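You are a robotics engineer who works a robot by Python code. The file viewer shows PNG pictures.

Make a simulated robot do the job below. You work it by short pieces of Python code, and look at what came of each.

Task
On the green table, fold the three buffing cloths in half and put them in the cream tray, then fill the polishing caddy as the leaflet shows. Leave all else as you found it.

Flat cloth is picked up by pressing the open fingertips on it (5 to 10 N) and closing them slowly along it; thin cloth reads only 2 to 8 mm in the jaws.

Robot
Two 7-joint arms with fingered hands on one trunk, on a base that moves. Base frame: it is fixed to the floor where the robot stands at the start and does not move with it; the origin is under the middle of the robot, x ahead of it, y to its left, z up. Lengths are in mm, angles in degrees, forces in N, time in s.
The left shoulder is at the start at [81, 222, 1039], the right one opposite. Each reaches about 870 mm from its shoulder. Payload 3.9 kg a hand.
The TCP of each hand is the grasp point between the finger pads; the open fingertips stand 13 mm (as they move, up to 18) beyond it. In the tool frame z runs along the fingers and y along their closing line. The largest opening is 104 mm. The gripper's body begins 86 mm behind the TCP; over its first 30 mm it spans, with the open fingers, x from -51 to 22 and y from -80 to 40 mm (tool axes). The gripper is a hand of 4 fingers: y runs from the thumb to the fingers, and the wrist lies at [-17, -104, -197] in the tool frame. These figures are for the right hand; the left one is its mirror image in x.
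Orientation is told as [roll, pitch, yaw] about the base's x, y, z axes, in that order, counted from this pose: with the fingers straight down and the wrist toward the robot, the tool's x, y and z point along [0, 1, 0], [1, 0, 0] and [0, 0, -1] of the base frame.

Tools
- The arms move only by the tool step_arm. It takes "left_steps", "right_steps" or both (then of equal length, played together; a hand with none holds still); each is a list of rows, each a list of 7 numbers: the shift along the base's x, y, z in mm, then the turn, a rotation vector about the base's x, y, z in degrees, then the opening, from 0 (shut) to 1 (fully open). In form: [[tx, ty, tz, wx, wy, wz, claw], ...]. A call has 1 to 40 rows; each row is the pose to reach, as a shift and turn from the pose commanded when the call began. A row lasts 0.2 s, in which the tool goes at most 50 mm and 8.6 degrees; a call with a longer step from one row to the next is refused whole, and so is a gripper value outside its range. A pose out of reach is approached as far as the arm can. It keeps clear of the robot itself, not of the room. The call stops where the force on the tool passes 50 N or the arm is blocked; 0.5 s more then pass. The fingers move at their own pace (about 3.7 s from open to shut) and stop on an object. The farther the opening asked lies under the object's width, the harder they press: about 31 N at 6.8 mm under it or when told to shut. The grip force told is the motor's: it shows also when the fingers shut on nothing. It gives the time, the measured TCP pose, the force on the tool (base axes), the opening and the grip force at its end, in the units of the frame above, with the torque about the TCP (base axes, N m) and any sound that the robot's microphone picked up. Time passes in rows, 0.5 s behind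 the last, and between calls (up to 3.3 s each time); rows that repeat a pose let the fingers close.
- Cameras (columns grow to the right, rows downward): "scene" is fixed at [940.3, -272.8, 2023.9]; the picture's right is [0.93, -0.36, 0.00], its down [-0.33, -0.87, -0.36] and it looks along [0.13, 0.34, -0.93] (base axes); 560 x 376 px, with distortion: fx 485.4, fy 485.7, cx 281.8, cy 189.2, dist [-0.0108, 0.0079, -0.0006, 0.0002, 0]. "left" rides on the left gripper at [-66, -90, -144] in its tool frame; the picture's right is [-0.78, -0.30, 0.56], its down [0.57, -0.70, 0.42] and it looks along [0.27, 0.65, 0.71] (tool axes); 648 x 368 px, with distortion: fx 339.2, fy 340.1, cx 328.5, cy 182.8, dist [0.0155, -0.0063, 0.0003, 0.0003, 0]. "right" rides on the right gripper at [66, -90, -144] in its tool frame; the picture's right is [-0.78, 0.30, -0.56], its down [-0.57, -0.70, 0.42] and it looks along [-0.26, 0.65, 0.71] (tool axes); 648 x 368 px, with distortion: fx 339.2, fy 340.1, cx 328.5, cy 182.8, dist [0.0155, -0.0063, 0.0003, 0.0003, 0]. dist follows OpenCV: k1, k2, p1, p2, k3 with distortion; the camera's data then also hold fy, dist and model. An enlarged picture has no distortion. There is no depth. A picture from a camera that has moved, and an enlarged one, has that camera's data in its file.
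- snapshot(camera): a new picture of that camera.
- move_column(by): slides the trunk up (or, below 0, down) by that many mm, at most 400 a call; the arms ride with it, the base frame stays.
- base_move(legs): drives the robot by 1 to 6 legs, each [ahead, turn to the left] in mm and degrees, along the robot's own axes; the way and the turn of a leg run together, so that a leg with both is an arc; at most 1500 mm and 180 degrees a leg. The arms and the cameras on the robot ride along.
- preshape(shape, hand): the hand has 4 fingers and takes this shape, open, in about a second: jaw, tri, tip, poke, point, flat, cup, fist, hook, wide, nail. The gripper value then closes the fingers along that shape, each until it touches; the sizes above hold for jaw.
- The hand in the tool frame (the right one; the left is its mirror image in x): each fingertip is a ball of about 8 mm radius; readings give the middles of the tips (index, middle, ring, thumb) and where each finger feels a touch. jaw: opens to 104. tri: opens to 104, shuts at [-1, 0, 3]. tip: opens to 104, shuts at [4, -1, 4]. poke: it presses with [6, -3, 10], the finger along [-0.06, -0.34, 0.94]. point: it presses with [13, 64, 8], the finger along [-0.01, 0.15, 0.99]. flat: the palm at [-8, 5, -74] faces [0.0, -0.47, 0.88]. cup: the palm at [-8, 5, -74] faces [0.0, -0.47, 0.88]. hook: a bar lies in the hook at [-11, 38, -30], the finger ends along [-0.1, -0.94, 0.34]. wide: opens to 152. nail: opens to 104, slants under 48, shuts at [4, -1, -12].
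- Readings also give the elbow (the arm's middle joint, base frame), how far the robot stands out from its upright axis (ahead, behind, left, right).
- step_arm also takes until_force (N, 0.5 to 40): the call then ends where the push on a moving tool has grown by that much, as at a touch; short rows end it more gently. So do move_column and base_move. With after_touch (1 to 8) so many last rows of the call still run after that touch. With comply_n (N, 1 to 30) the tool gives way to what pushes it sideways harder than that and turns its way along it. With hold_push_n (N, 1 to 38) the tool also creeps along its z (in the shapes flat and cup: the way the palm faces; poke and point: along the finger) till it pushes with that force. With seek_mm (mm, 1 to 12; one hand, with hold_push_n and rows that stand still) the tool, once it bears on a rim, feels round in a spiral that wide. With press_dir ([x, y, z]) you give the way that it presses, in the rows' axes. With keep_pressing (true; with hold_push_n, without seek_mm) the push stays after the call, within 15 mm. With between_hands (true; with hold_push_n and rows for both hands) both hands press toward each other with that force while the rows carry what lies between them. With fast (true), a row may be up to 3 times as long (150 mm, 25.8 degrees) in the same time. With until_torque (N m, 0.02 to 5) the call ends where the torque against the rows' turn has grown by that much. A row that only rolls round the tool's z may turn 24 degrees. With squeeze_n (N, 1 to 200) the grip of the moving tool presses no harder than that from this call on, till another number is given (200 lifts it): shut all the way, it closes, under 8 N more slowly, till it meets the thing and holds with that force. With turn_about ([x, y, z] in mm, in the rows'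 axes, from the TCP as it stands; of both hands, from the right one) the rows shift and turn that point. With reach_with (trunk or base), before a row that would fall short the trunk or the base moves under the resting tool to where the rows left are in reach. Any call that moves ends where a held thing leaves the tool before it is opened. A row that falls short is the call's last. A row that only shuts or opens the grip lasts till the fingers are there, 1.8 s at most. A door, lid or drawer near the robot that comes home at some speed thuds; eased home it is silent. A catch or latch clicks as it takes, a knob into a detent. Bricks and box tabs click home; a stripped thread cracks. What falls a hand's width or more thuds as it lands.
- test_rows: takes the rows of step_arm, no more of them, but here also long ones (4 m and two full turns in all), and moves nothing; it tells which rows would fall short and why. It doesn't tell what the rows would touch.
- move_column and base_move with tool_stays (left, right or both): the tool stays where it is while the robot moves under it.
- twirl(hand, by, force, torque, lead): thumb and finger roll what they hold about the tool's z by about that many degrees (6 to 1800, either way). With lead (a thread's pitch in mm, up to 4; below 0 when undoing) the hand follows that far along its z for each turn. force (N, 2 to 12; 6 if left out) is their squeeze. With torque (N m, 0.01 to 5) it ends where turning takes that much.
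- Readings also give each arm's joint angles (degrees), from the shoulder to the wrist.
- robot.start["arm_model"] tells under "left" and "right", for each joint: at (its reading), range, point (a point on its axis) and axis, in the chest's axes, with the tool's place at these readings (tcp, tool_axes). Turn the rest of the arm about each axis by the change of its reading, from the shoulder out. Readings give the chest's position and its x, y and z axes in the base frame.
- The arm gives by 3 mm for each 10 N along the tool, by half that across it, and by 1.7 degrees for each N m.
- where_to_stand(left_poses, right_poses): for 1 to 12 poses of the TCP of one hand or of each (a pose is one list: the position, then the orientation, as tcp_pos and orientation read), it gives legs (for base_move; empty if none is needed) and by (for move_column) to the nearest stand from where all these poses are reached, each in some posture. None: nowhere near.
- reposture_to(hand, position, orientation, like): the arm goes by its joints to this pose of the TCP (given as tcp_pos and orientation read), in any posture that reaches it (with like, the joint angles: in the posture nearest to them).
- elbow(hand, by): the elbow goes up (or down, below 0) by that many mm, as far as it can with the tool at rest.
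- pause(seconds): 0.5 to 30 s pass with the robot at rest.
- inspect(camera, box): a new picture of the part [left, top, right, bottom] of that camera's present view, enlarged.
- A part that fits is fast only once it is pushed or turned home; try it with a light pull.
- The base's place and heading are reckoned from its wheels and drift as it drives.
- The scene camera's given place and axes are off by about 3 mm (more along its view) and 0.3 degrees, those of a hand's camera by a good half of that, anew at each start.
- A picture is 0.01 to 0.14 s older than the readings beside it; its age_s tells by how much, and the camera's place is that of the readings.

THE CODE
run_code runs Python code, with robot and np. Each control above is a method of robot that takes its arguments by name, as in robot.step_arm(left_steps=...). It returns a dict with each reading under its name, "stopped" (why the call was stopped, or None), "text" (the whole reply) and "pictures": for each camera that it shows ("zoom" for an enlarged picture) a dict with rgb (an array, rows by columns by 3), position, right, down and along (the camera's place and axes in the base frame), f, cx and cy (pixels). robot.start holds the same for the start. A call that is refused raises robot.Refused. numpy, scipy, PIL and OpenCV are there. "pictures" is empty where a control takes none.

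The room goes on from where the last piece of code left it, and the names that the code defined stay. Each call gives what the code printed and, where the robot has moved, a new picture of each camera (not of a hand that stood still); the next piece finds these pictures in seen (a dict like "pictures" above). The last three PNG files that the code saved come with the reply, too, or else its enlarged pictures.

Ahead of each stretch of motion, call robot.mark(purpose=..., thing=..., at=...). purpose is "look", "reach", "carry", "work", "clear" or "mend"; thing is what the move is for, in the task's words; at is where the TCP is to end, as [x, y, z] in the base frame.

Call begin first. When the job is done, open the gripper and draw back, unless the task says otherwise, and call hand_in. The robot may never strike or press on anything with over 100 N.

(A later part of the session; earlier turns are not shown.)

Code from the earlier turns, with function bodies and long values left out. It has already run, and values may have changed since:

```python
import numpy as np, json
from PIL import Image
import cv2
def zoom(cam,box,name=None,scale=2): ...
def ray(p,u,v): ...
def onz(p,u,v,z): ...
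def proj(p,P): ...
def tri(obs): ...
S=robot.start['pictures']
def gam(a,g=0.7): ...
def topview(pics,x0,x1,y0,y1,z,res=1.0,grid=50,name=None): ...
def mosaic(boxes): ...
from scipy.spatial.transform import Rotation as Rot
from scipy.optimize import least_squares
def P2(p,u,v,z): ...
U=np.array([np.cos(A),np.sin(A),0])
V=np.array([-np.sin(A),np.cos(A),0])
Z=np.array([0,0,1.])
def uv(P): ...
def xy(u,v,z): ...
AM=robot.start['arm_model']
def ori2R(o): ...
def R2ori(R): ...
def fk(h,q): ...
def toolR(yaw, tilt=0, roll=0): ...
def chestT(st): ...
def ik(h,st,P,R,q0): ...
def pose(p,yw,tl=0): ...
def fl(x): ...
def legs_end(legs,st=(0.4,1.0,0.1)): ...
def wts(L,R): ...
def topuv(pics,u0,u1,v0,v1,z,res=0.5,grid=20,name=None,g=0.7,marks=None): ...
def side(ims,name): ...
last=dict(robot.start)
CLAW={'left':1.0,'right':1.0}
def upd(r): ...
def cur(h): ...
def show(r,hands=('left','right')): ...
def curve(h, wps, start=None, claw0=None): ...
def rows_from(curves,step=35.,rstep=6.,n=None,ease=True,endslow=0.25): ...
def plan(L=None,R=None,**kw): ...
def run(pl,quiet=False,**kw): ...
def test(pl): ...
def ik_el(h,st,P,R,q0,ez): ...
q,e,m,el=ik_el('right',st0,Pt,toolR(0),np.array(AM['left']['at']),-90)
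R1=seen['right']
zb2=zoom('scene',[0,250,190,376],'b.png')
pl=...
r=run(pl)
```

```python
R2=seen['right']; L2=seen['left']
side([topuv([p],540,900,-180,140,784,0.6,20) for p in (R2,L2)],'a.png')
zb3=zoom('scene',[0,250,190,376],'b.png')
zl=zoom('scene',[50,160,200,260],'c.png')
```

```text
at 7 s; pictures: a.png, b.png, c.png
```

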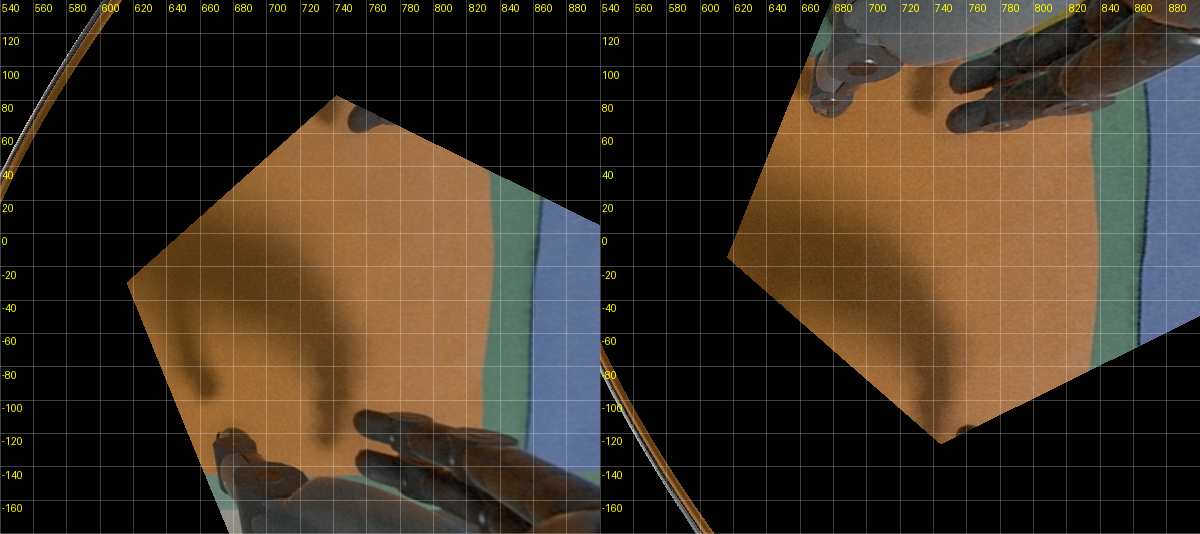

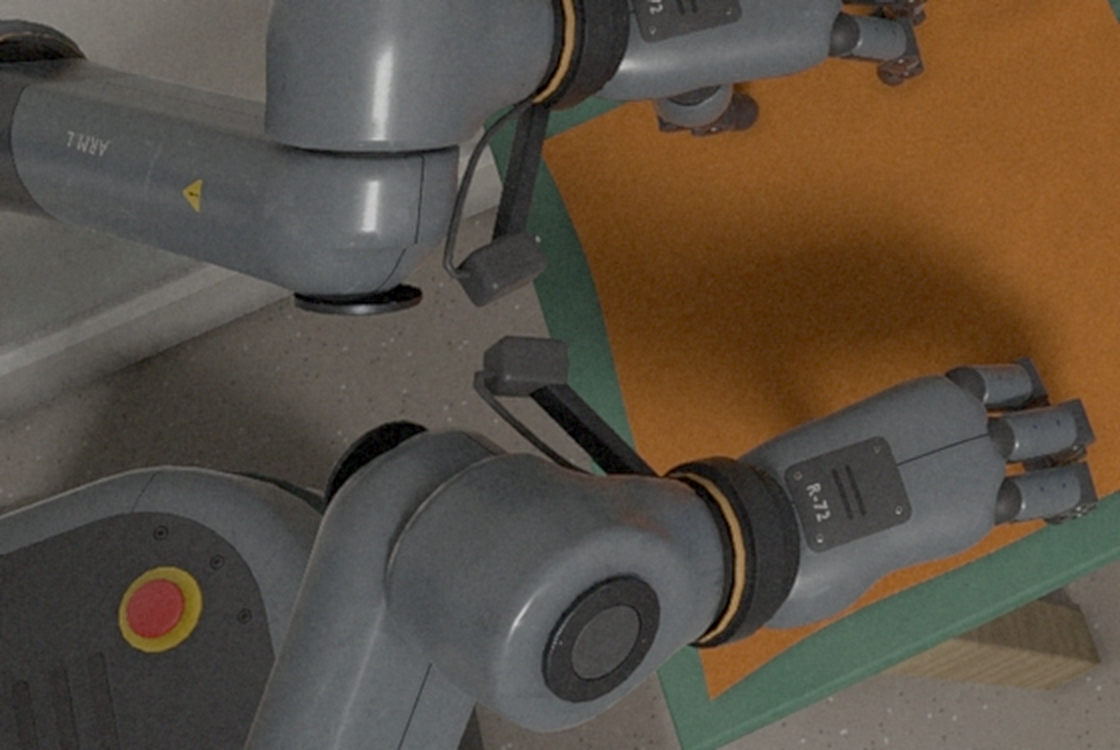

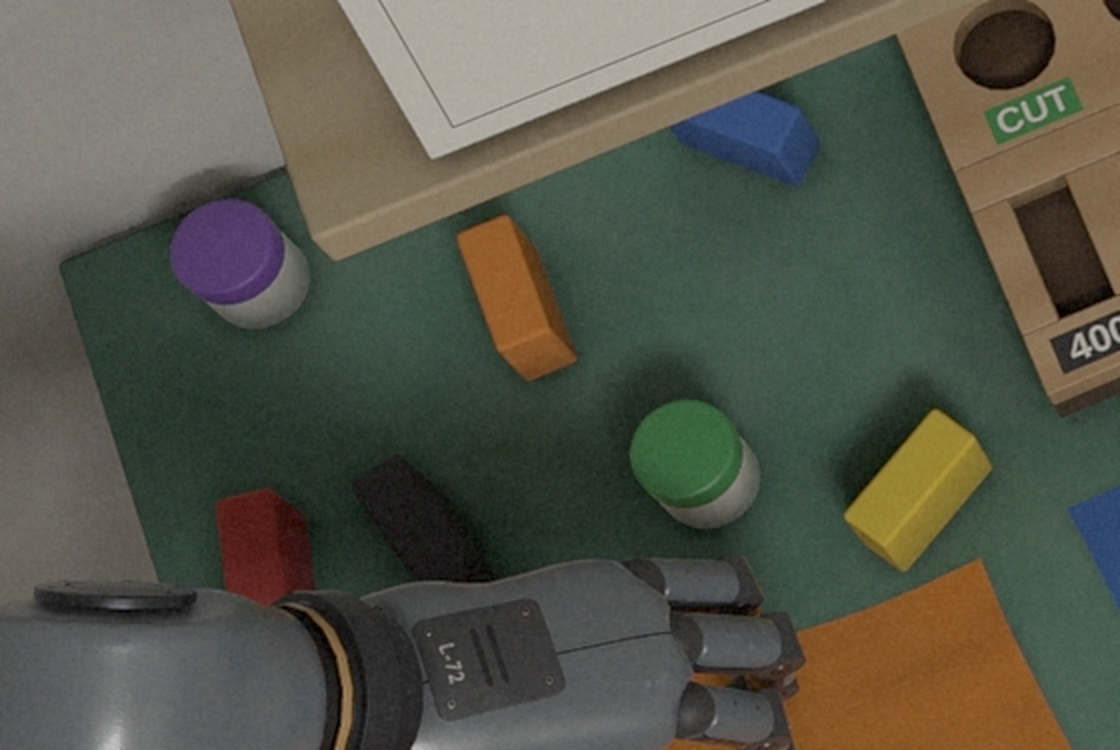

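```python
def pinch(tL,tR,force=7,nhold=6,nclose=12,napp=3):
    pl={}
    for h,t in(('left',tL),('right',tR)):
        p,Rc=cur(h); d=np.array(t)-p; c=CLAW[h]
        rows=[list(d*f)+[0,0,0,c] for f in np.sin(np.linspace(0,np.pi/2,napp+1))[1:]]
        rows+=[list(d)+[0,0,0,c]]*nhold
        rows+=[list(d)+[0,0,0,max(0,c*(1-(i+1)/nclose))] for i in range(nclose)]
        rows+=[list(d)+[0,0,0,0]]*3
        pl[h+'_steps']=[fl(x) for x in rows]
    r=run(pl,hold_push_n=force); print(r['left_fingertips'],r['right_fingertips'])
    return r
robot.mark(purpose='work',thing='orange buffing cloth',at=fl(xy(707,-116,796)))
r=pinch(xy(709,69,800),xy(707.5,-116,800))
```

```text
t 10.1 stopped stopped in row 11 (left hand): the held thing left the tool; the commanded pose is now the measured one
left uv [710.3  67.7 795.5] ori [-0.1, -0.8, 3.7] F [-1.0, -0.2, 1.4] w 44.9 g 0.1 q [44, 12, -22, 82, 8, -84, 35] elb [316.0, 224.0, 850.0]
right uv [ 708.8 -115.8  791.6] ori [-0.1, -0.5, 3.7] F [0.4, 0.2, 0.6] w 26.4 g 9.6 q [52, 24, -40, 80, 26, -77, 43] elb [310.0, -302.0, 896.0]
   left_mean force [0.17, 0.92, 6.76]
   right_mean force [0.66, -0.41, 6.08]
   left joints allow a turn about the tool's z of [90.0, -20.0]
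   right joints allow a turn about the tool's z of [20.0, -80.0]
   stopped in row 11 (left hand) the held thing left the tool; the commanded pose is now the measured one
[[-9.7, 30.9, 4.1], [11.4, 31.0, 4.2], [32.1, 30.0, 0.2], [-0.5, -30.5, 2.7]] [[7.3, 15.9, 2.3], [-10.7, 21.4, 3.3], [-30.8, 17.9, 0.2], [1.0, -10.9, 0.3]]
at 10 s; pictures: scene, right, left
```

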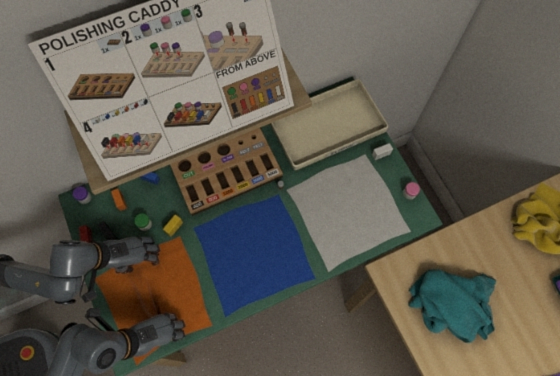

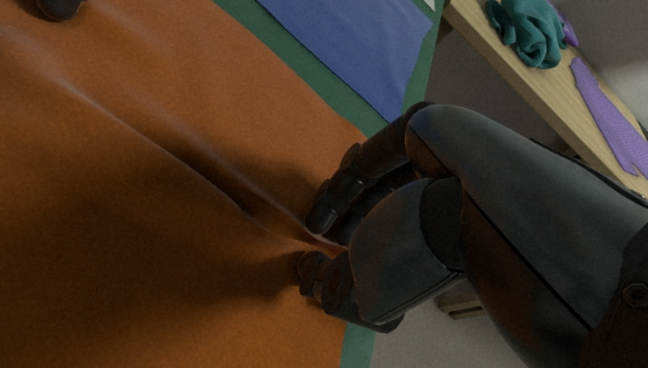

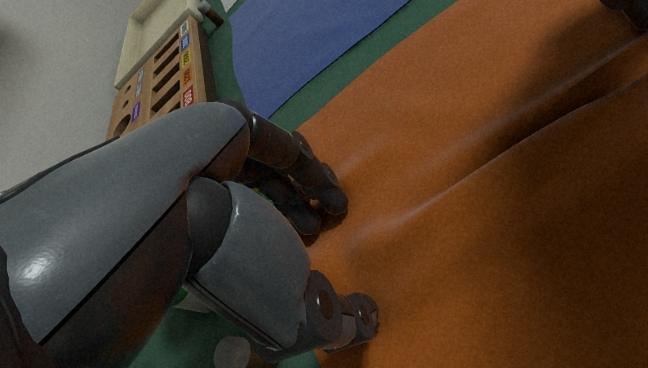

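```python
print(r['text'])
zoom('right',[200,130,420,330],'a.png'); zoom('left',[240,130,460,360],'b.png'); z=zoom('scene',[70,215,240,376],'c.png')
```

```text
clock: 10.1
left_tcp_pos: [704.7, 111.5, 795.5]
left_orientation: [-0.1, -0.8, 3.7]
left_wrist_force: [-1.0, -0.2, 1.4]
left_mean force: [0.17, 0.92, 6.76]
left_torque: [0.02, -0.06, 0.01]
left_gripper_width: 44.9
left_grasp_force: 0.1
left_shape: jaw
left_fingertips: [[-9.7, 30.9, 4.1], [11.4, 31.0, 4.2], [32.1, 30.0, 0.2], [-0.5, -30.5, 2.7]]
left_joint angles: [43.5, 12.3, -21.9, 81.9, 7.9, -83.9, 35.2]
left_elbow: [302.0, 243.0, 850.1]
right_tcp_pos: [714.6, -71.7, 791.6]
right_orientation: [-0.1, -0.5, 3.7]
right_wrist_force: [0.4, 0.2, 0.6]
right_mean force: [0.66, -0.41, 6.08]
right_torque: [-0.01, -0.05, 0.0]
right_gripper_width: 26.4
right_grasp_force: 9.6
right_shape: jaw
right_fingertips: [[7.3, 15.9, 2.3], [-10.7, 21.4, 3.3], [-30.8, 17.9, 0.2], [1.0, -10.9, 0.3]]
right_joint angles: [52.0, 23.9, -39.8, 80.0, 26.2, -76.6, 43.2]
right_elbow: [328.0, -282.0, 896.1]
left joints allow a turn about the tool's z of: [90.0, -20.0]
right joints allow a turn about the tool's z of: [20.0, -80.0]
trunk travel left (down, up): [-489.0, 451.0]
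robot x, y, heading: [0.4, 1.0, 0.1]
stands out: [780.0, 240.0, 320.0, 360.0]
chest position: [-0.3, 0.1, 1036.4]
chest axes: [[1.0, 0.0001, 0.0003], [-0.0001, 1.0, 0.0], [-0.0003, 0.0, 1.0]]
stopped in row 11 (left hand): the held thing left the tool; the commanded pose is now the measured one
at 11 s; pictures: a.png, b.png, c.png
```

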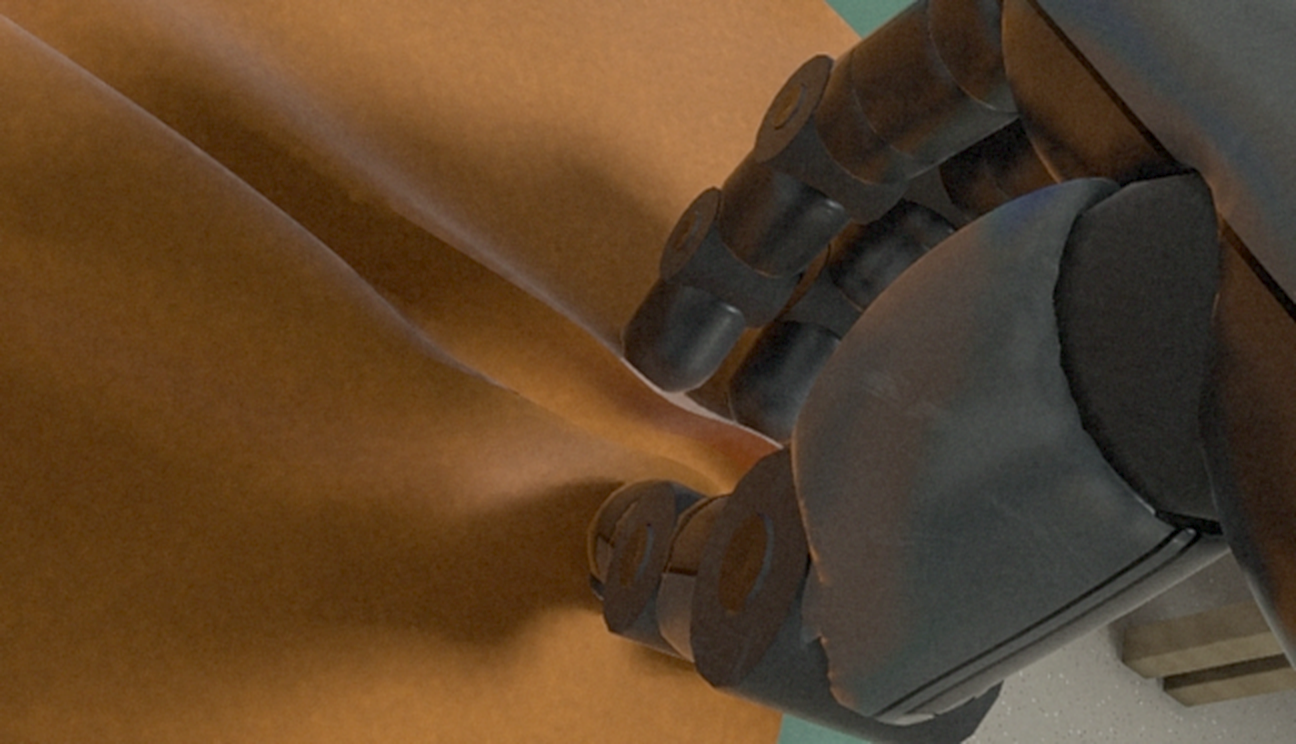

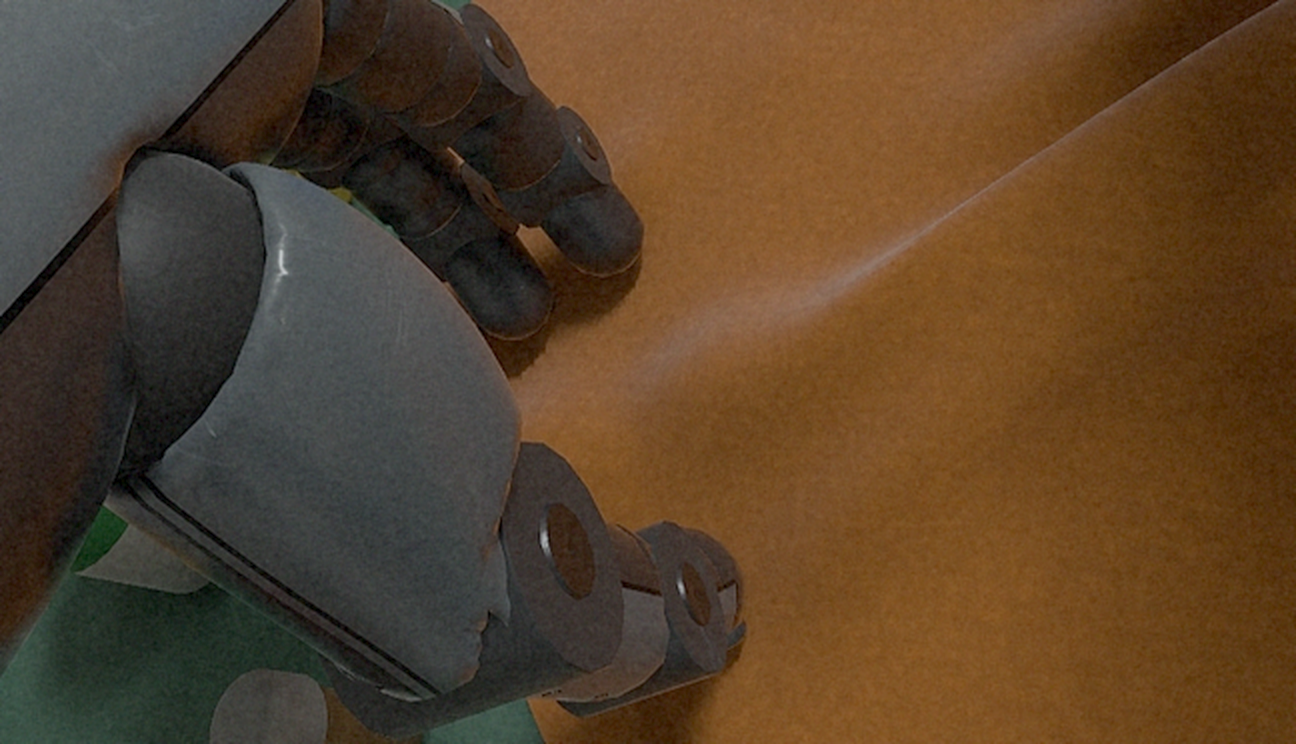

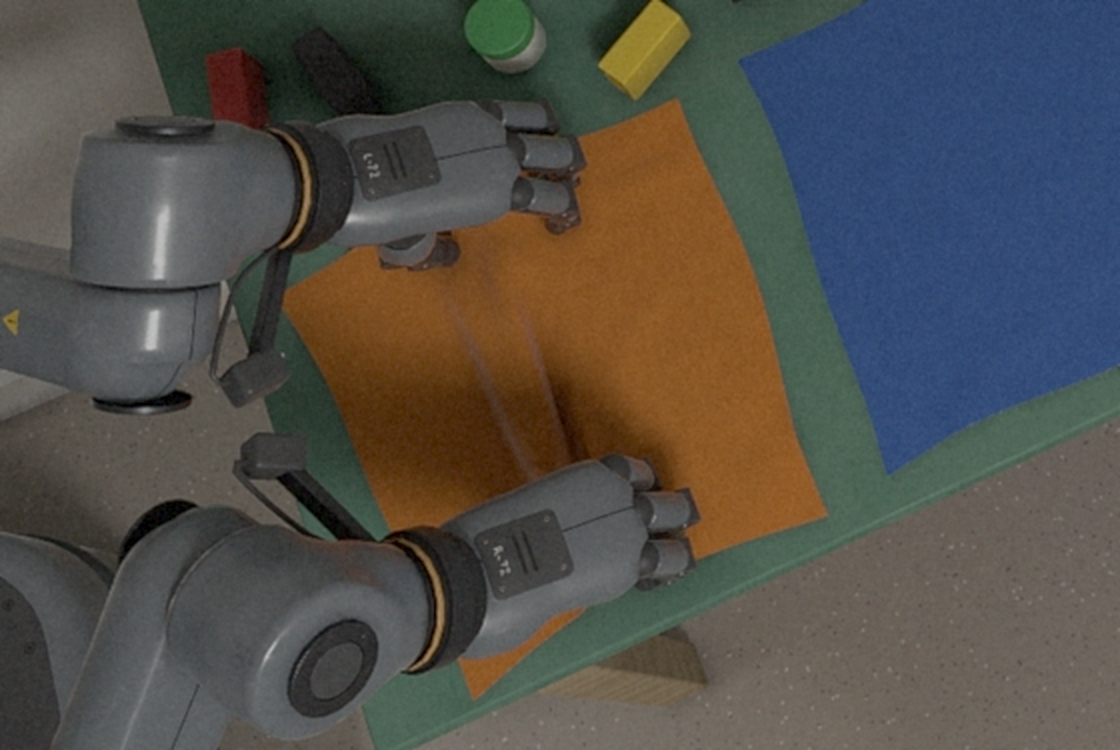

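```python
Lr=[[0,0,-1.5,0,0,0,0.43]]*3+[[0,0,-1.5,0,0,0,0.0]]*10
Rr_=[[0,0,-1.2,0,0,0,0.24]]*3+[[0,0,-1.2,0,0,0,0.0]]*10
r=run(dict(left_steps=Lr,right_steps=Rr_),hold_push_n=6); print(r['left_fingertips'],r['right_fingertips'])
```

```text
t 16.6 stopped None
left uv [709.9  66.6 796.3] ori [0.0, -1.0, 3.6] F [-2.0, -0.6, 7.7] w 0.0 g 30.7 q [44, 12, -22, 82, 8, -84, 35] elb [316.0, 223.0, 851.0]
right uv [ 708.3 -116.2  793.6] ori [-0.1, -0.6, 3.7] F [-0.2, 0.4, 4.8] w 0.0 g 31.2 q [52, 24, -40, 80, 26, -76, 43] elb [311.0, -302.0, 896.0]
   left_mean force [-0.86, -0.73, 5.99]
   right_mean force [-0.16, 0.31, 5.98]
   left joints allow a turn about the tool's z of [90.0, -20.0]
   right joints allow a turn about the tool's z of [20.0, -80.0]
[[-8.3, 10.6, 0.6], [10.4, 3.0, 5.1], [30.3, 4.3, -1.1], [0.3, -5.0, 2.5]] [[7.5, 1.1, 3.3], [-11.5, 4.4, 5.0], [-29.2, 1.5, -0.2], [-1.0, -12.3, 2.7]]
at 17 s; pictures: scene, right, left
```

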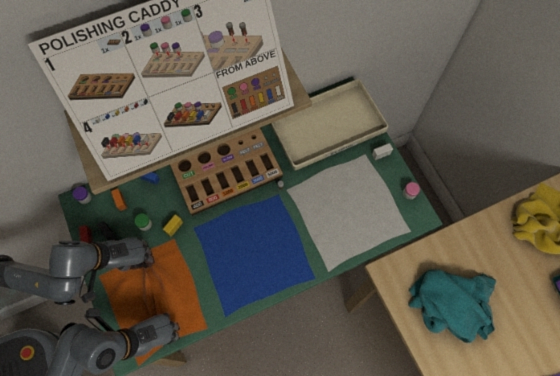

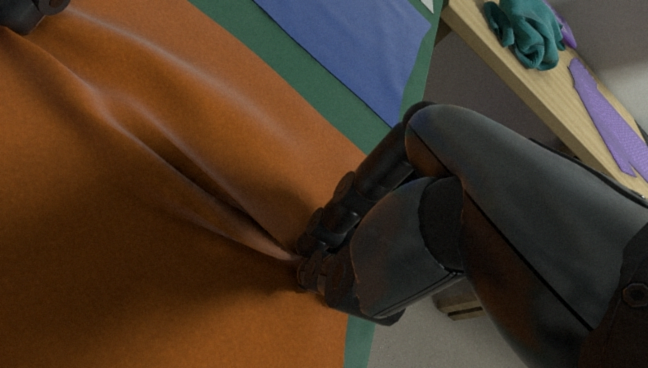

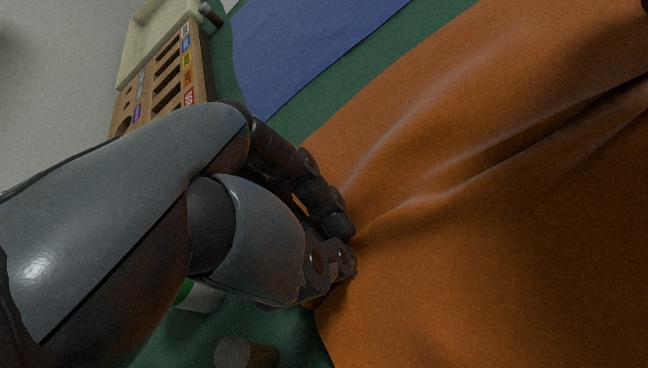

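```python
z=zoom('scene',[70,215,240,376])
topuv([z],540,900,-180,160,783,0.5,20,'a.png')
robot.mark(purpose='work',thing='orange buffing cloth',at=fl(xy(700,-120,945)))
pl=plan(L=[(xy(709,66,830),toolR(0),0),(xy(700,62,945),toolR(0),0)],R=[(xy(708,-116,827),toolR(0),0),(xy(700,-121,942),toolR(0),0)],step=14)
r=run(pl)
z=zoom('scene',[50,215,240,376],'b.png')
```

```text
t 19.7 stopped None
left uv [700.9  62.8 939.9] ori [0.0, 0.2, 3.6] F [-0.1, -2.2, -0.5] w 0.0 g 30.7 q [58, 12, -16, 84, 13, -101, 33] elb [360.0, 206.0, 915.0]
right uv [ 700.8 -121.   937.3] ori [-0.1, 0.1, 3.6] F [0.3, 2.2, 0.0] w 0.0 g 31.2 q [64, 25, -32, 83, 33, -92, 40] elb [340.0, -297.0, 955.0]
   left joints allow a turn about the tool's z of [100.0, -20.0]
   right joints allow a turn about the tool's z of [20.0, -80.0]
at 20 s; pictures: scene, right, left, a.png, b.png
```

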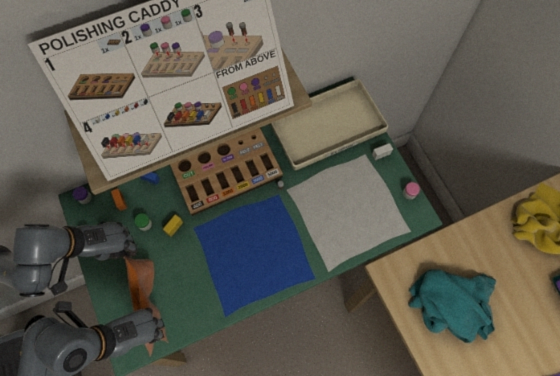

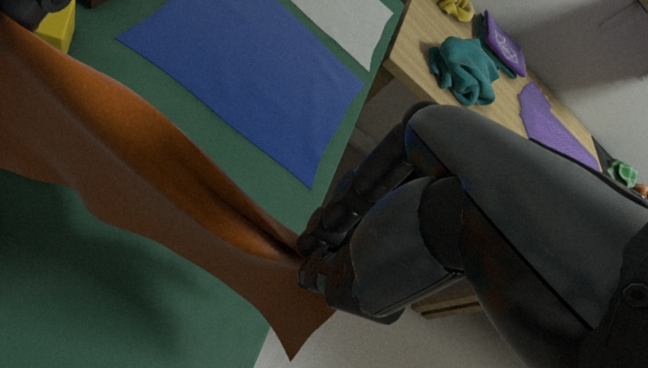

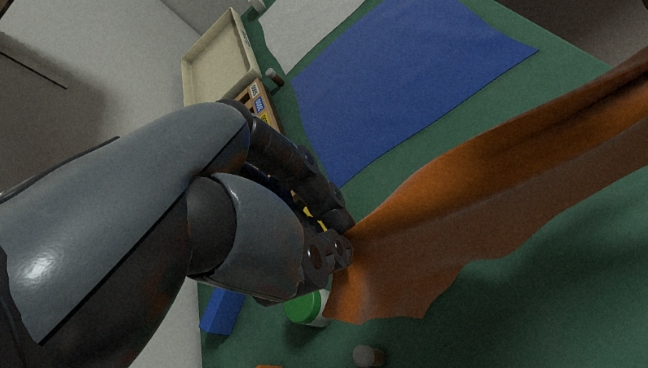

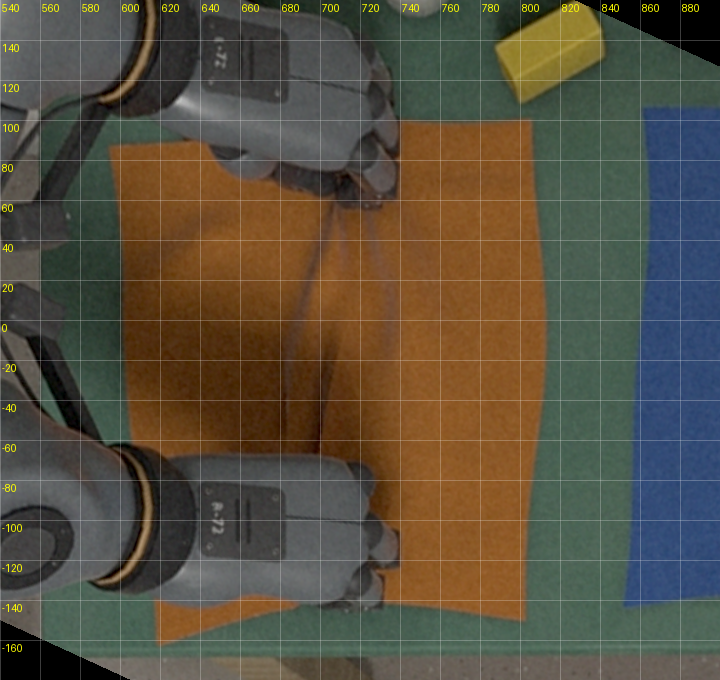

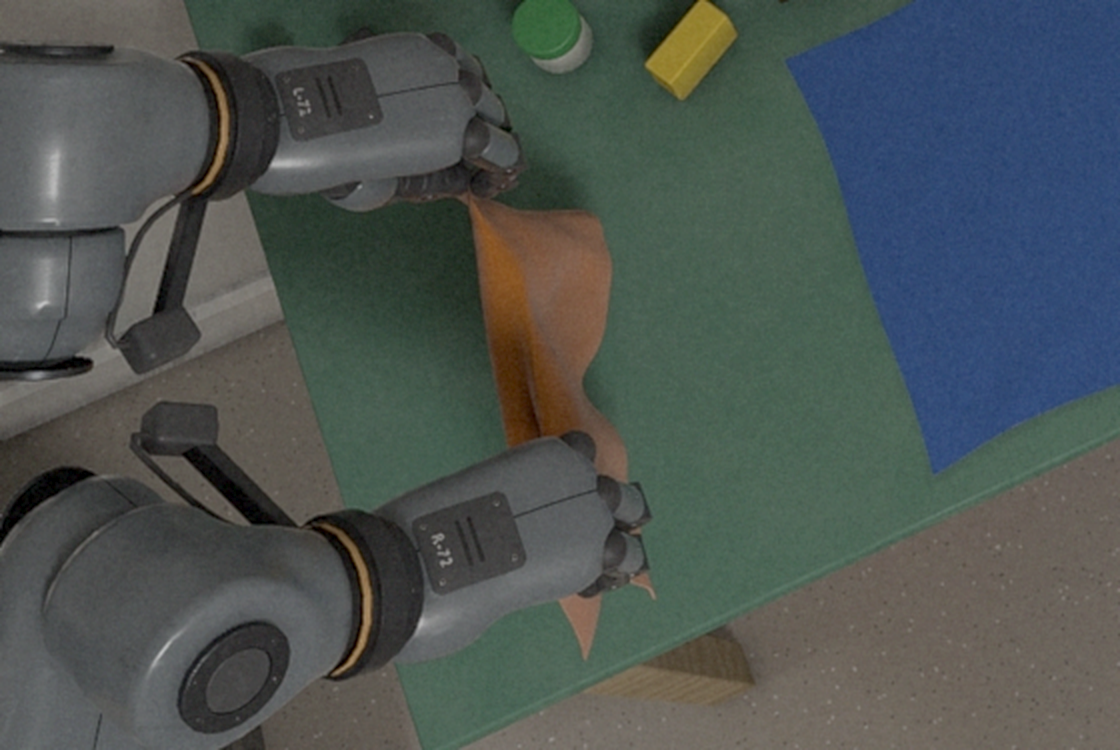

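```python
L3=seen['left'];R3=seen['right']
print('right near corner',[uv(tri([(R3,291,362),(z,587/2,658/2)])[0])],tri([(R3,291,362),(z,587/2,658/2)])[1])
import time
def ikm(h,st,P,R,q0=None):
    c,Rc=chestT(st); Pl=Rc.T@(P-c); Rl=Rc.T@R
    rg=np.array(AM[h]['range']); mid=rg.mean(1); half=(rg[:,1]-rg[:,0])/2
    def f(q):
        p,Rr,pts=fk(h,q); m=np.minimum(q-rg[:,0],rg[:,1]-q)
        return np.r_[(p-Pl),Rot.from_matrix(Rr@Rl.T).as_rotvec()*300, 2*np.exp(-m/15), 0.03*max(0,900-st[3]-pts[3][2])]
    q0=np.array([45,25,-40,90,15,-85,45.]) if q0 is None else q0
    s=least_squares(f,q0,bounds=(rg[:,0],rg[:,1]),max_nfev=25,xtol=1e-3,ftol=1e-3)
    p,Rr,pts=fk(h,s.x); e=np.linalg.norm(s.fun[:6])
    m=np.minimum(s.x-rg[:,0],rg[:,1]-s.x); m[3]=min(m[3],(s.x[3]-20)/1.5)
    return (m.min() if e<1.5 else -e),s.x,uv(c+Rc@pts[3])
groups={'tray':[('left',(1230,175,925),90,22),('left',(1230,285,805),90,20),('right',(1414,175,925),90,22),('right',(1414,285,805),90,20)],
'white':[('left',(1168,-18,795),90,0),('right',(1352,-18,795),90,0),('left',(1175,0,930),90,15)],
'blue':[('left',(891,-18,795),90,0),('right',(1075,-18,795),90,0),('left',(950,0,930),90,15)]}
t0=time.time()
for s3 in [(980,-350,70),(980,-350,82),(1000,-380,75),(1000,-380,85),(1000,-420,75)]:
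    out=[]
    for g,ps in groups.items():
        out.append((g,[round(min(ikm(h,s3+(zz,),xy(*p),toolR(y,t))[0] for h,p,y,t in ps)) for zz in (1040,1120,1200)]))
    print(s3,out,round(time.time()-t0))
```

```text
right near corner [array([ 668.4, -164.5,  854.1])] [0.2, 0.2]
(980, -350, 70) [('tray', [3, 14, 20]), ('white', [-19, 3, 12]), ('blue', [-63, -33, -7])] 1
(980, -350, 82) [('tray', [12, 15, 16]), ('white', [-9, 2, 10]), ('blue', [-27, -2, 2])] 2
(1000, -380, 75) [('tray', [7, 15, 20]), ('white', [0, 1, 14]), ('blue', [-47, -26, -2])] 2
(1000, -380, 85) [('tray', [16, 20, 8]), ('white', [-4, 3, 10]), ('blue', [-14, 0, 2])] 3
(1000, -420, 75) [('tray', [13, 19, 11]), ('white', [5, 6, 14]), ('blue', [-24, -10, 1])] 4
at 20 s; pictures: none, as the robot has not moved
```

```python
for s3 in [(980,-400,85),(980,-400,92),(980,-440,80),(980,-440,88),(960,-420,85),(960,-460,78),(990,-470,82)]:
    out=[]
    for g,ps in groups.items():
        out.append((g,[round(min(ikm(h,s3+(zz,),xy(*p),toolR(y,t))[0] for h,p,y,t in ps)) for zz in (1080,1140,1200,1260)]))
    print(s3,out)
st=(980,-420,84,1160)
for g,ps in groups.items():
    for h,p,y,t in ps:
        m,q,el=ikm(h,st,xy(*p),toolR(y,t)); print(g,h,p,round(m),q.round(),el.round())
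```

```text
(980, -400, 85) [('tray', [17, 6, -14, -39]), ('white', [1, 9, 9, 17]), ('blue', [0, 4, 7, 12])]
(980, -400, 92) [('tray', [-4, -19, -39, -63]), ('white', [0, 5, 15, 15]), ('blue', [0, 5, 11, 17])]
(980, -440, 80) [('tray', [12, -2, -21, -46]), ('white', [8, 3, 12, 17]), ('blue', [0, 5, 7, 12])]
(980, -440, 88) [('tray', [-14, -28, -48, -72]), ('white', [6, 12, 13, 17]), ('blue', [0, 5, 12, 18])]
(960, -420, 85) [('tray', [-4, -18, -38, -62]), ('white', [6, 11, 19, 15]), ('blue', [0, 5, 11, 16])]
(960, -460, 78) [('tray', [-4, -18, -38, -63]), ('white', [9, 4, 10, 19]), ('blue', [0, 4, 10, 14])]
(990, -470, 82) [('tray', [-6, -21, -41, -65]), ('white', [11, 14, 12, 21]), ('blue', [1, 4, 10, 15])]
tray left (1230, 175, 925) 25 [ 70.   2. -76.  73.   9. -86.  95.] [ 871.  -59. 1061.]
tray left (1230, 285, 805) -9 [  83.  -20. -141.   21.   70.  -43.  106.] [ 961. -111. 1074.]
tray right (1414, 175, 925) 35 [  9.  36.   3. 109.  33. -57.   7.] [1385. -317.  935.]
tray right (1414, 285, 805) 34 [ 28.  37. -18.  71.  36. -33.   8.] [1376. -226.  968.]
white left (1168, -18, 795) 17 [ 55.  11. -87. 102.  18. -98. 108.] [805. -78. 997.]
white right (1352, -18, 795) 13 [-21.  77. -16. 131.  27. -43.  50.] [1484. -438. 1089.]
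white left (1175, 0, 930) 7 [  80.   14.  -89.  114.   30. -108.  119.] [ 831.  -29. 1117.]
blue left (891, -18, 795) 7 [ -2.  44. -51. 137. -10. -84.  69.] [ 582. -300.  937.]
blue right (1075, -18, 795) 15 [  3.  29. -54. 129. -11. -84.  54.] [1332. -354.  898.]
blue left (950, 0, 930) 6 [-13.  -1. -49. 138. -45. -87.  32.] [ 788. -373.  874.]
at 20 s; pictures: none, as the robot has not moved
```

```python
from scipy.optimize import fsolve
def legs_end(legs,st):
    x,y,h=st; h=np.radians(h)
    for a,t in legs:
        t=np.radians(t)
        if abs(t)<1e-6: x+=a*np.cos(h); y+=a*np.sin(h)
        else: x+=a/t*(np.sin(h+t)-np.sin(h)); y-=a/t*(np.cos(h+t)-np.cos(h))
        h+=t
    return np.array([x,y,np.degrees(h)])
s0=(0.5,1,-3.45)
def mk(p): 
    t1,d=p; t3=82-(-3.45+t1); return [[230,t1],[d,0],[np.radians(t3)*290,t3]]
sol=fsolve(lambda p:legs_end(mk(p),s0)[:2]-[968,-520],[-60,550]); LEGS=mk(sol); print(LEGS)
pl=plan(L=[(np.array([500,91,932.]),toolR(-3.55,15),0)],R=[(np.array([500,-91,929.5]),toolR(-3.55,15),0)],step=25)
test(pl)
robot.mark(purpose='carry',thing='orange buffing cloth',at=fl(xy(1414,285,805)))
r=run(pl)
r=upd(robot.move_column(by=55)); 
r=upd(robot.base_move(legs=[fl(LEGS[0])])); show(r); print(r['robot x, y, heading'],r['stands out'])
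```

```text
[[230, np.float64(-60.53781131504065)], [np.float64(540.7830760372154), 0], [np.float64(738.9107128160308), np.float64(145.98781131504066)]]
10 rows: every row is in reach
left fingertips at the last pose, as now bent (base frame): [[514.0, 83.0, 934.0], [505.0, 102.0, 928.0], [504.0, 121.0, 934.0], [501.0, 91.0, 932.0]]
right fingertips at the last pose, as now bent (base frame): [[502.0, -84.0, 926.0], [506.0, -102.0, 926.0], [501.0, -120.0, 930.0], [489.0, -92.0, 924.0]]
t 23.4 stopped None
left uv [504.9  59.8 932.2] ori [-0.1, -14.9, 0.3] F [-0.3, -2.1, -0.6] w 0.0 g 31.2 q [30, 14, -30, 136, -5, -112, 38] elb [260.0, 246.0, 803.0]
right uv [ 492.8 -121.8  929.7] ori [0.2, -14.7, 0.1] F [-0.4, 2.0, 0.2] w 0.0 g 31.0 q [36, 36, -36, 140, 14, -108, 59] elb [244.0, -373.0, 862.0]
   left joints allow a turn about the tool's z of [260.0, -10.0]
   right joints allow a turn about the tool's z of [10.0, -260.0]
t 28.5 stopped None
left uv [ 497.9 -527.3  987.5] ori [-0.1, -14.8, -58.9] F [-1.2, 0.2, -0.8] w 0.0 g 30.9 q [30, 14, -30, 136, -5, -112, 38] elb [535.0, -220.0, 859.0]
right uv [ 336.4 -610.9  984.9] ori [0.2, -14.7, -59.5] F [0.3, 1.0, -0.1] w 0.0 g 31.0 q [37, 36, -36, 140, 13, -108, 59] elb [-5.0, -527.0, 917.0]
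[195.0, -111.4, -59.2] [540.0, 240.0, 340.0, 430.0]
at 29 s; pictures: scene, right, left
```

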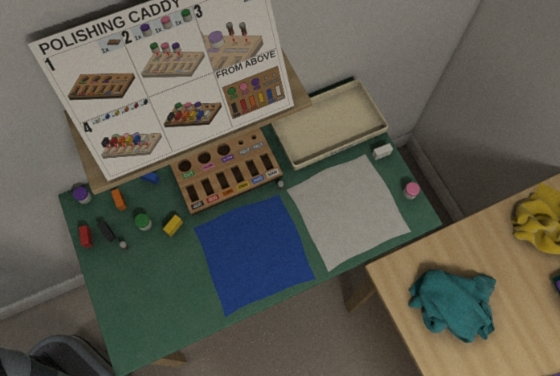

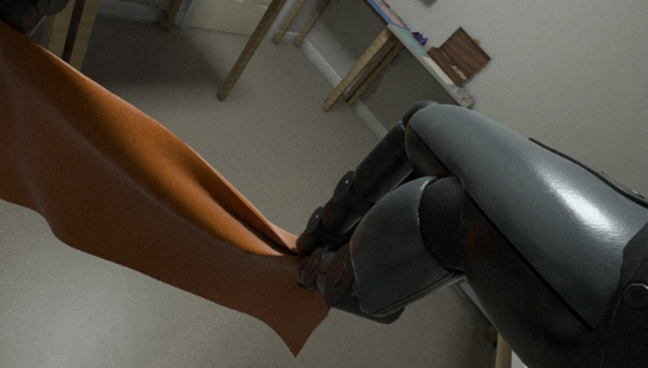

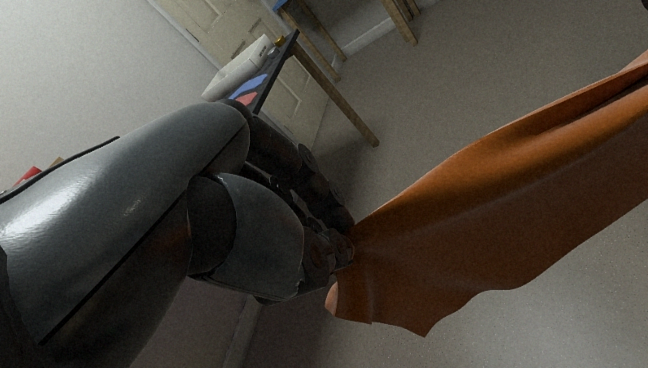

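```python
L4=seen['left'];R4=seen['right'];SC4=seen['scene']
side([topuv([p],-400,1800,-2600,-200,0,3.4,200) for p in (L4,R4)],'a.png')
def multi(cam,box,n=4):
    zs=[robot.inspect(camera=cam,box=box)['pictures']['zoom'] for i in range(n)]
    z=dict(zs[0]); z['rgb']=np.mean([a['rgb'] for a in zs],0).round().astype(np.uint8); return z
ZP={}
for n,b in dict(l1=[55,170,145,230],l2=[65,205,155,265],l3=[115,160,205,220],l4=[115,195,205,255],c1=[160,145,250,205],c2=[170,165,260,225],c3=[205,120,295,180],c4=[215,140,305,200],r1=[350,135,440,205],t1=[265,105,355,175],t2=[315,70,405,145]).items():
    ZP[n]=multi('scene',b,3)
topuv([SC4]+list(ZP.values()),550,1160,90,360,782,0.4,20,'b.png')
z=zoom('scene',[0,290,130,376],'c.png')
```

```text
at 32 s; pictures: a.png, b.png, c.png
```

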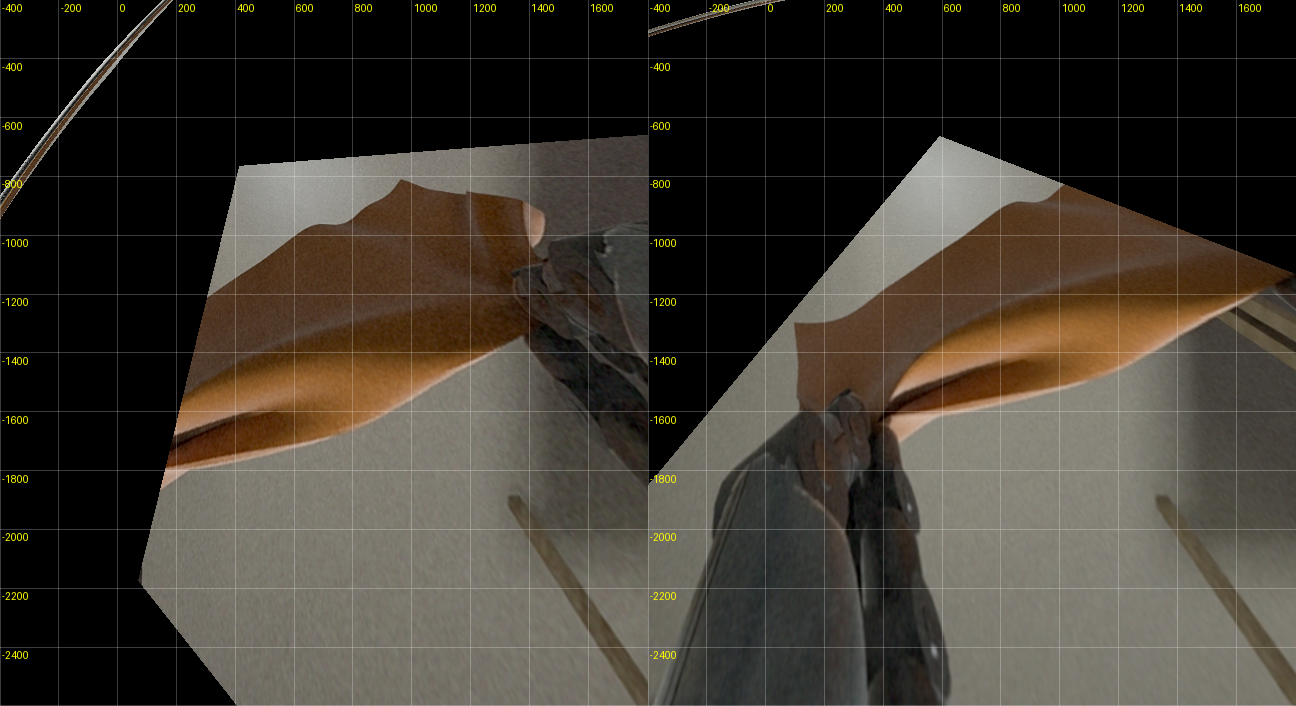

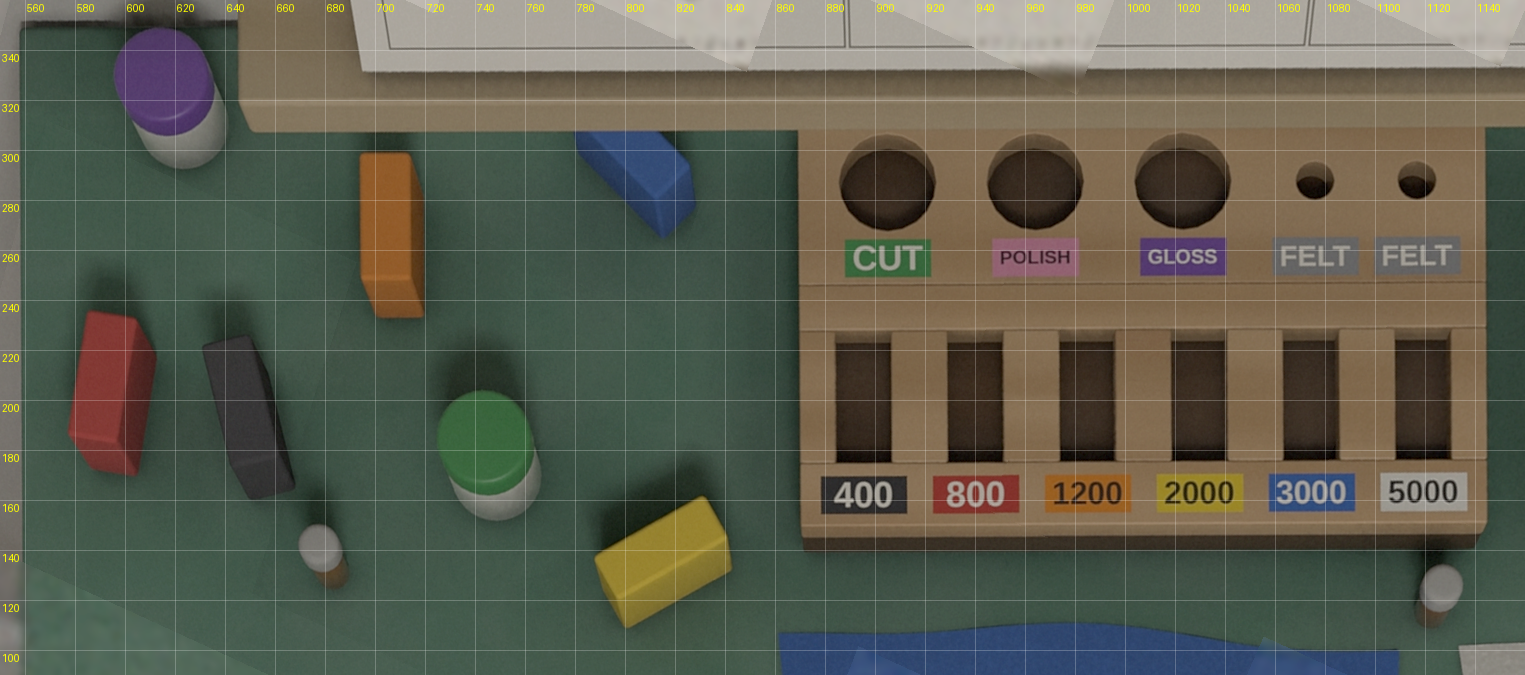

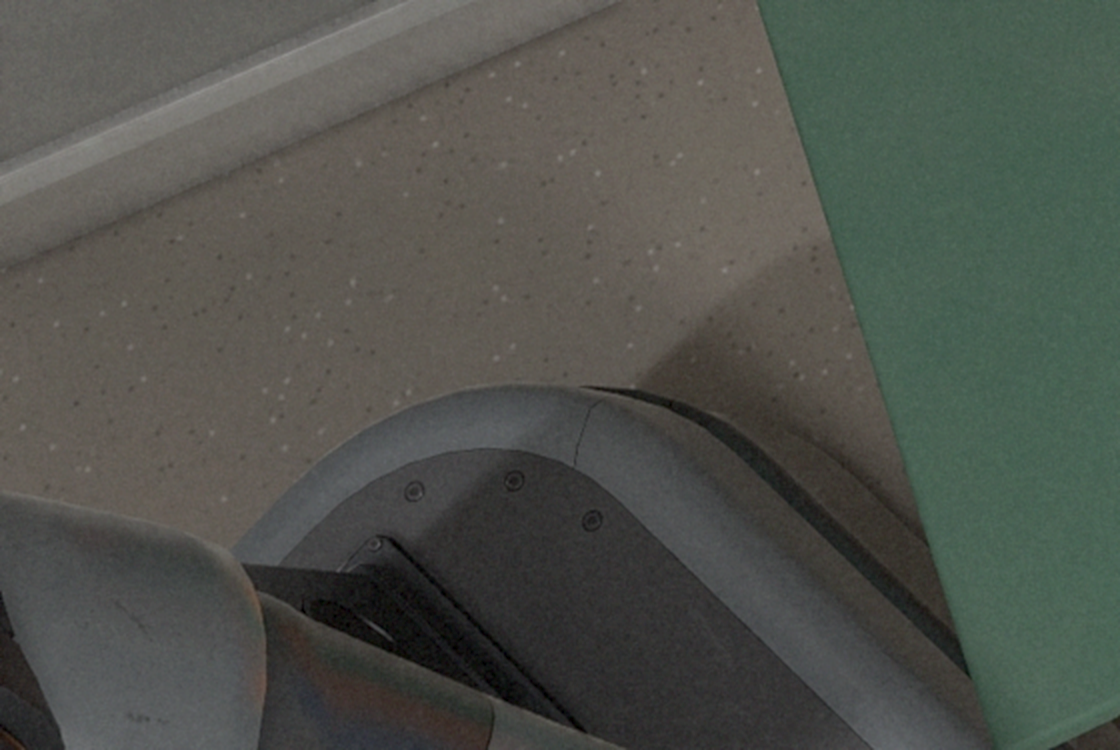

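```python
# height of the teal heap by carving: silhouettes from the scene camera and the earlier right-hand views
def tealmask(p):
    a=p['rgb'].astype(float); return (a[...,1]>a[...,0]*1.45)&(a[...,2]>a[...,0]*1.45)&(np.abs(a[...,1]-a[...,2])<0.17*a[...,1])
us,vs,zs=np.meshgrid(np.arange(1260,1560,6.),np.arange(-480,-220,6.),np.arange(786,930,4.),indexing='ij')
P=us.reshape(-1,1)*U+vs.reshape(-1,1)*V+zs.reshape(-1,1)*Z; ok=np.ones(len(P),bool)
for p in (SC4,S['right'],R1,R2,R3):
    m=cv2.morphologyEx(tealmask(p).astype(np.uint8),cv2.MORPH_CLOSE,np.ones((7,7)))>0
    q=proj(p,P).round().astype(int); h,w=m.shape; ins=(q[:,0]>=0)&(q[:,0]<w)&(q[:,1]>=0)&(q[:,1]<h)
    ok&=np.where(ins,m[q[:,1].clip(0,h-1),q[:,0].clip(0,w-1)],True)
H=np.where(ok.reshape(us.shape),zs,0).max(2)
for i in range(0,len(H),4): print(1260+6*i,H[i,::4].astype(int))
def pose_t():
    x,y,h=last['robot x, y, heading']; a=uv([x,y,0]); return np.array([a[0],a[1],h-3.55])
s0=pose_t(); print(s0)
def mk(p):
    d,Rad=p; t3=82-s0[2]; return [[d,0],[np.radians(t3)*Rad,t3]]
sol=fsolve(lambda p:legs_end(mk(p),s0)[:2]-[968,-520],[550,290]); LEGS=mk(sol); print(LEGS,sol)
```

```text
1260 [0 0 0 0 0 0 0 0 0 0 0]
1284 [  0   0   0   0   0 858 866 870 890   0   0]
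1308 [  0   0   0   0 846 866 866 866 878   0   0]
1332 [  0   0   0 830 854 858 862 878 866 850   0]
1356 [  0   0 818 834 854 858 858 874 898 802   0]
1380 [  0   0 818 846 854 858 854 862 842 790   0]
1404 [  0   0 814 846 850 854 854 846 822   0   0]
1428 [  0   0 822 846 850 850 858 830   0   0   0]
1452 [  0   0   0 794 814 846 858   0   0   0   0]
1476 [  0   0   0   0   0 814 830   0   0   0   0]
1500 [  0   0   0   0   0   0 798   0   0   0   0]
1524 [0 0 0 0 0 0 0 0 0 0 0]
1548 [0 0 0 0 0 0 0 0 0 0 0]
[ 187.7  -123.3   -62.75]
[[np.float64(547.2706959493244), 0], [np.float64(712.1128360272257), np.float64(144.75)]] [547.27069595 281.87260823]
at 32 s; pictures: none, as the robot has not moved
```

```python
r=upd(robot.move_column(by=50))
r=upd(robot.base_move(legs=[fl(l) for l in LEGS])); show(r); print(pose_t(),r['stands out'],r['chest position'])
```

```text
t 42.5 stopped None
left uv [ 953.4   -6.6 1037.3] ori [-0.1, -14.7, 84.8] F [0.5, -0.4, -0.5] w 0.0 g 30.9 q [29, 14, -30, 136, -5, -112, 38] elb [743.0, -234.0, 909.0]
right uv [1133.5  -34.1 1035. ] ori [0.2, -14.7, 84.3] F [-0.7, -0.4, -0.1] w 0.0 g 30.7 q [36, 36, -36, 140, 13, -108, 59] elb [1360.0, -305.0, 968.0]
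   cut short leg 2
[ 966.3  -514.1    80.95] [540.0, 240.0, 340.0, 430.0] [996.6, -453.5, 1143.1]
at 43 s; pictures: scene, right, left
```

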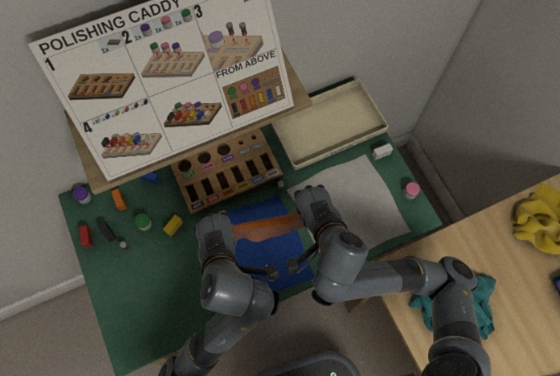

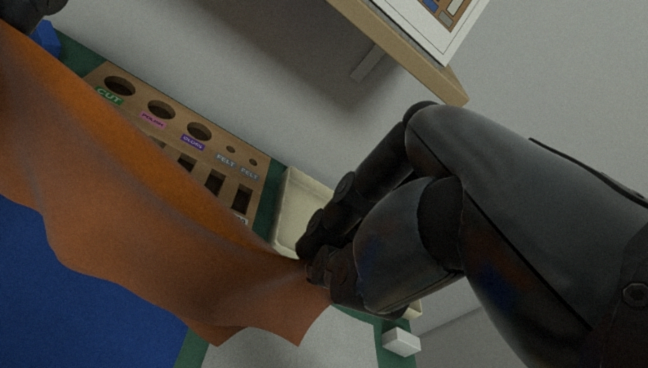

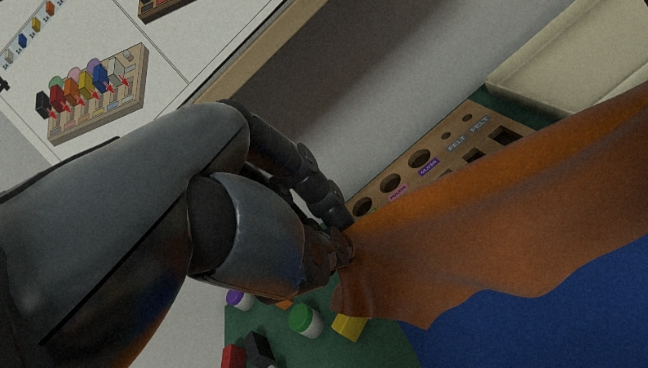

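```python
print(r['text'][-700:])
L5=seen['left'];R5=seen['right'];SC5=seen['scene']
def big(p,name,s=2,g=0.7):
    im=Image.fromarray(p['rgb']); Image.fromarray(gam(im.resize((im.width*s,im.height*s),Image.LANCZOS),g)).save(name)
big(R5,'a.png');big(L5,'b.png')
zs5=zoom('scene',[140,165,500,376],'c.png')
```

```text
7.0, 908.9]
right_tcp_pos: [1133.4, 36.1, 1035.0]
right_orientation: [0.2, -14.7, 84.3]
right_wrist_force: [-0.7, -0.4, -0.1]
right_torque: [0.06, -0.02, -0.09]
right_gripper_width: 0.0
right_grasp_force: 30.7
right_shape: jaw
right_fingertips: [[7.5, -1.3, 3.0], [-10.5, 4.2, 4.1], [-29.2, 1.5, -0.2], [-4.6, -8.7, 0.9]]
right_joint angles: [36.5, 35.7, -36.0, 139.8, 13.1, -108.5, 58.9]
right_elbow: [1376.1, -220.0, 968.0]
trunk travel left (down, up): [-596.0, 344.0]
robot x, y, heading: [996.3, -453.3, 84.5]
stands out: [540.0, 240.0, 340.0, 430.0]
chest position: [996.6, -453.5, 1143.1]
chest axes: [[0.0921, 0.9957, -0.0003], [-0.9957, 0.0921, -0.0001], [0.0, 0.0003, 1.0]]
cut short: leg 2
at 43 s; pictures: a.png, b.png, c.png
```

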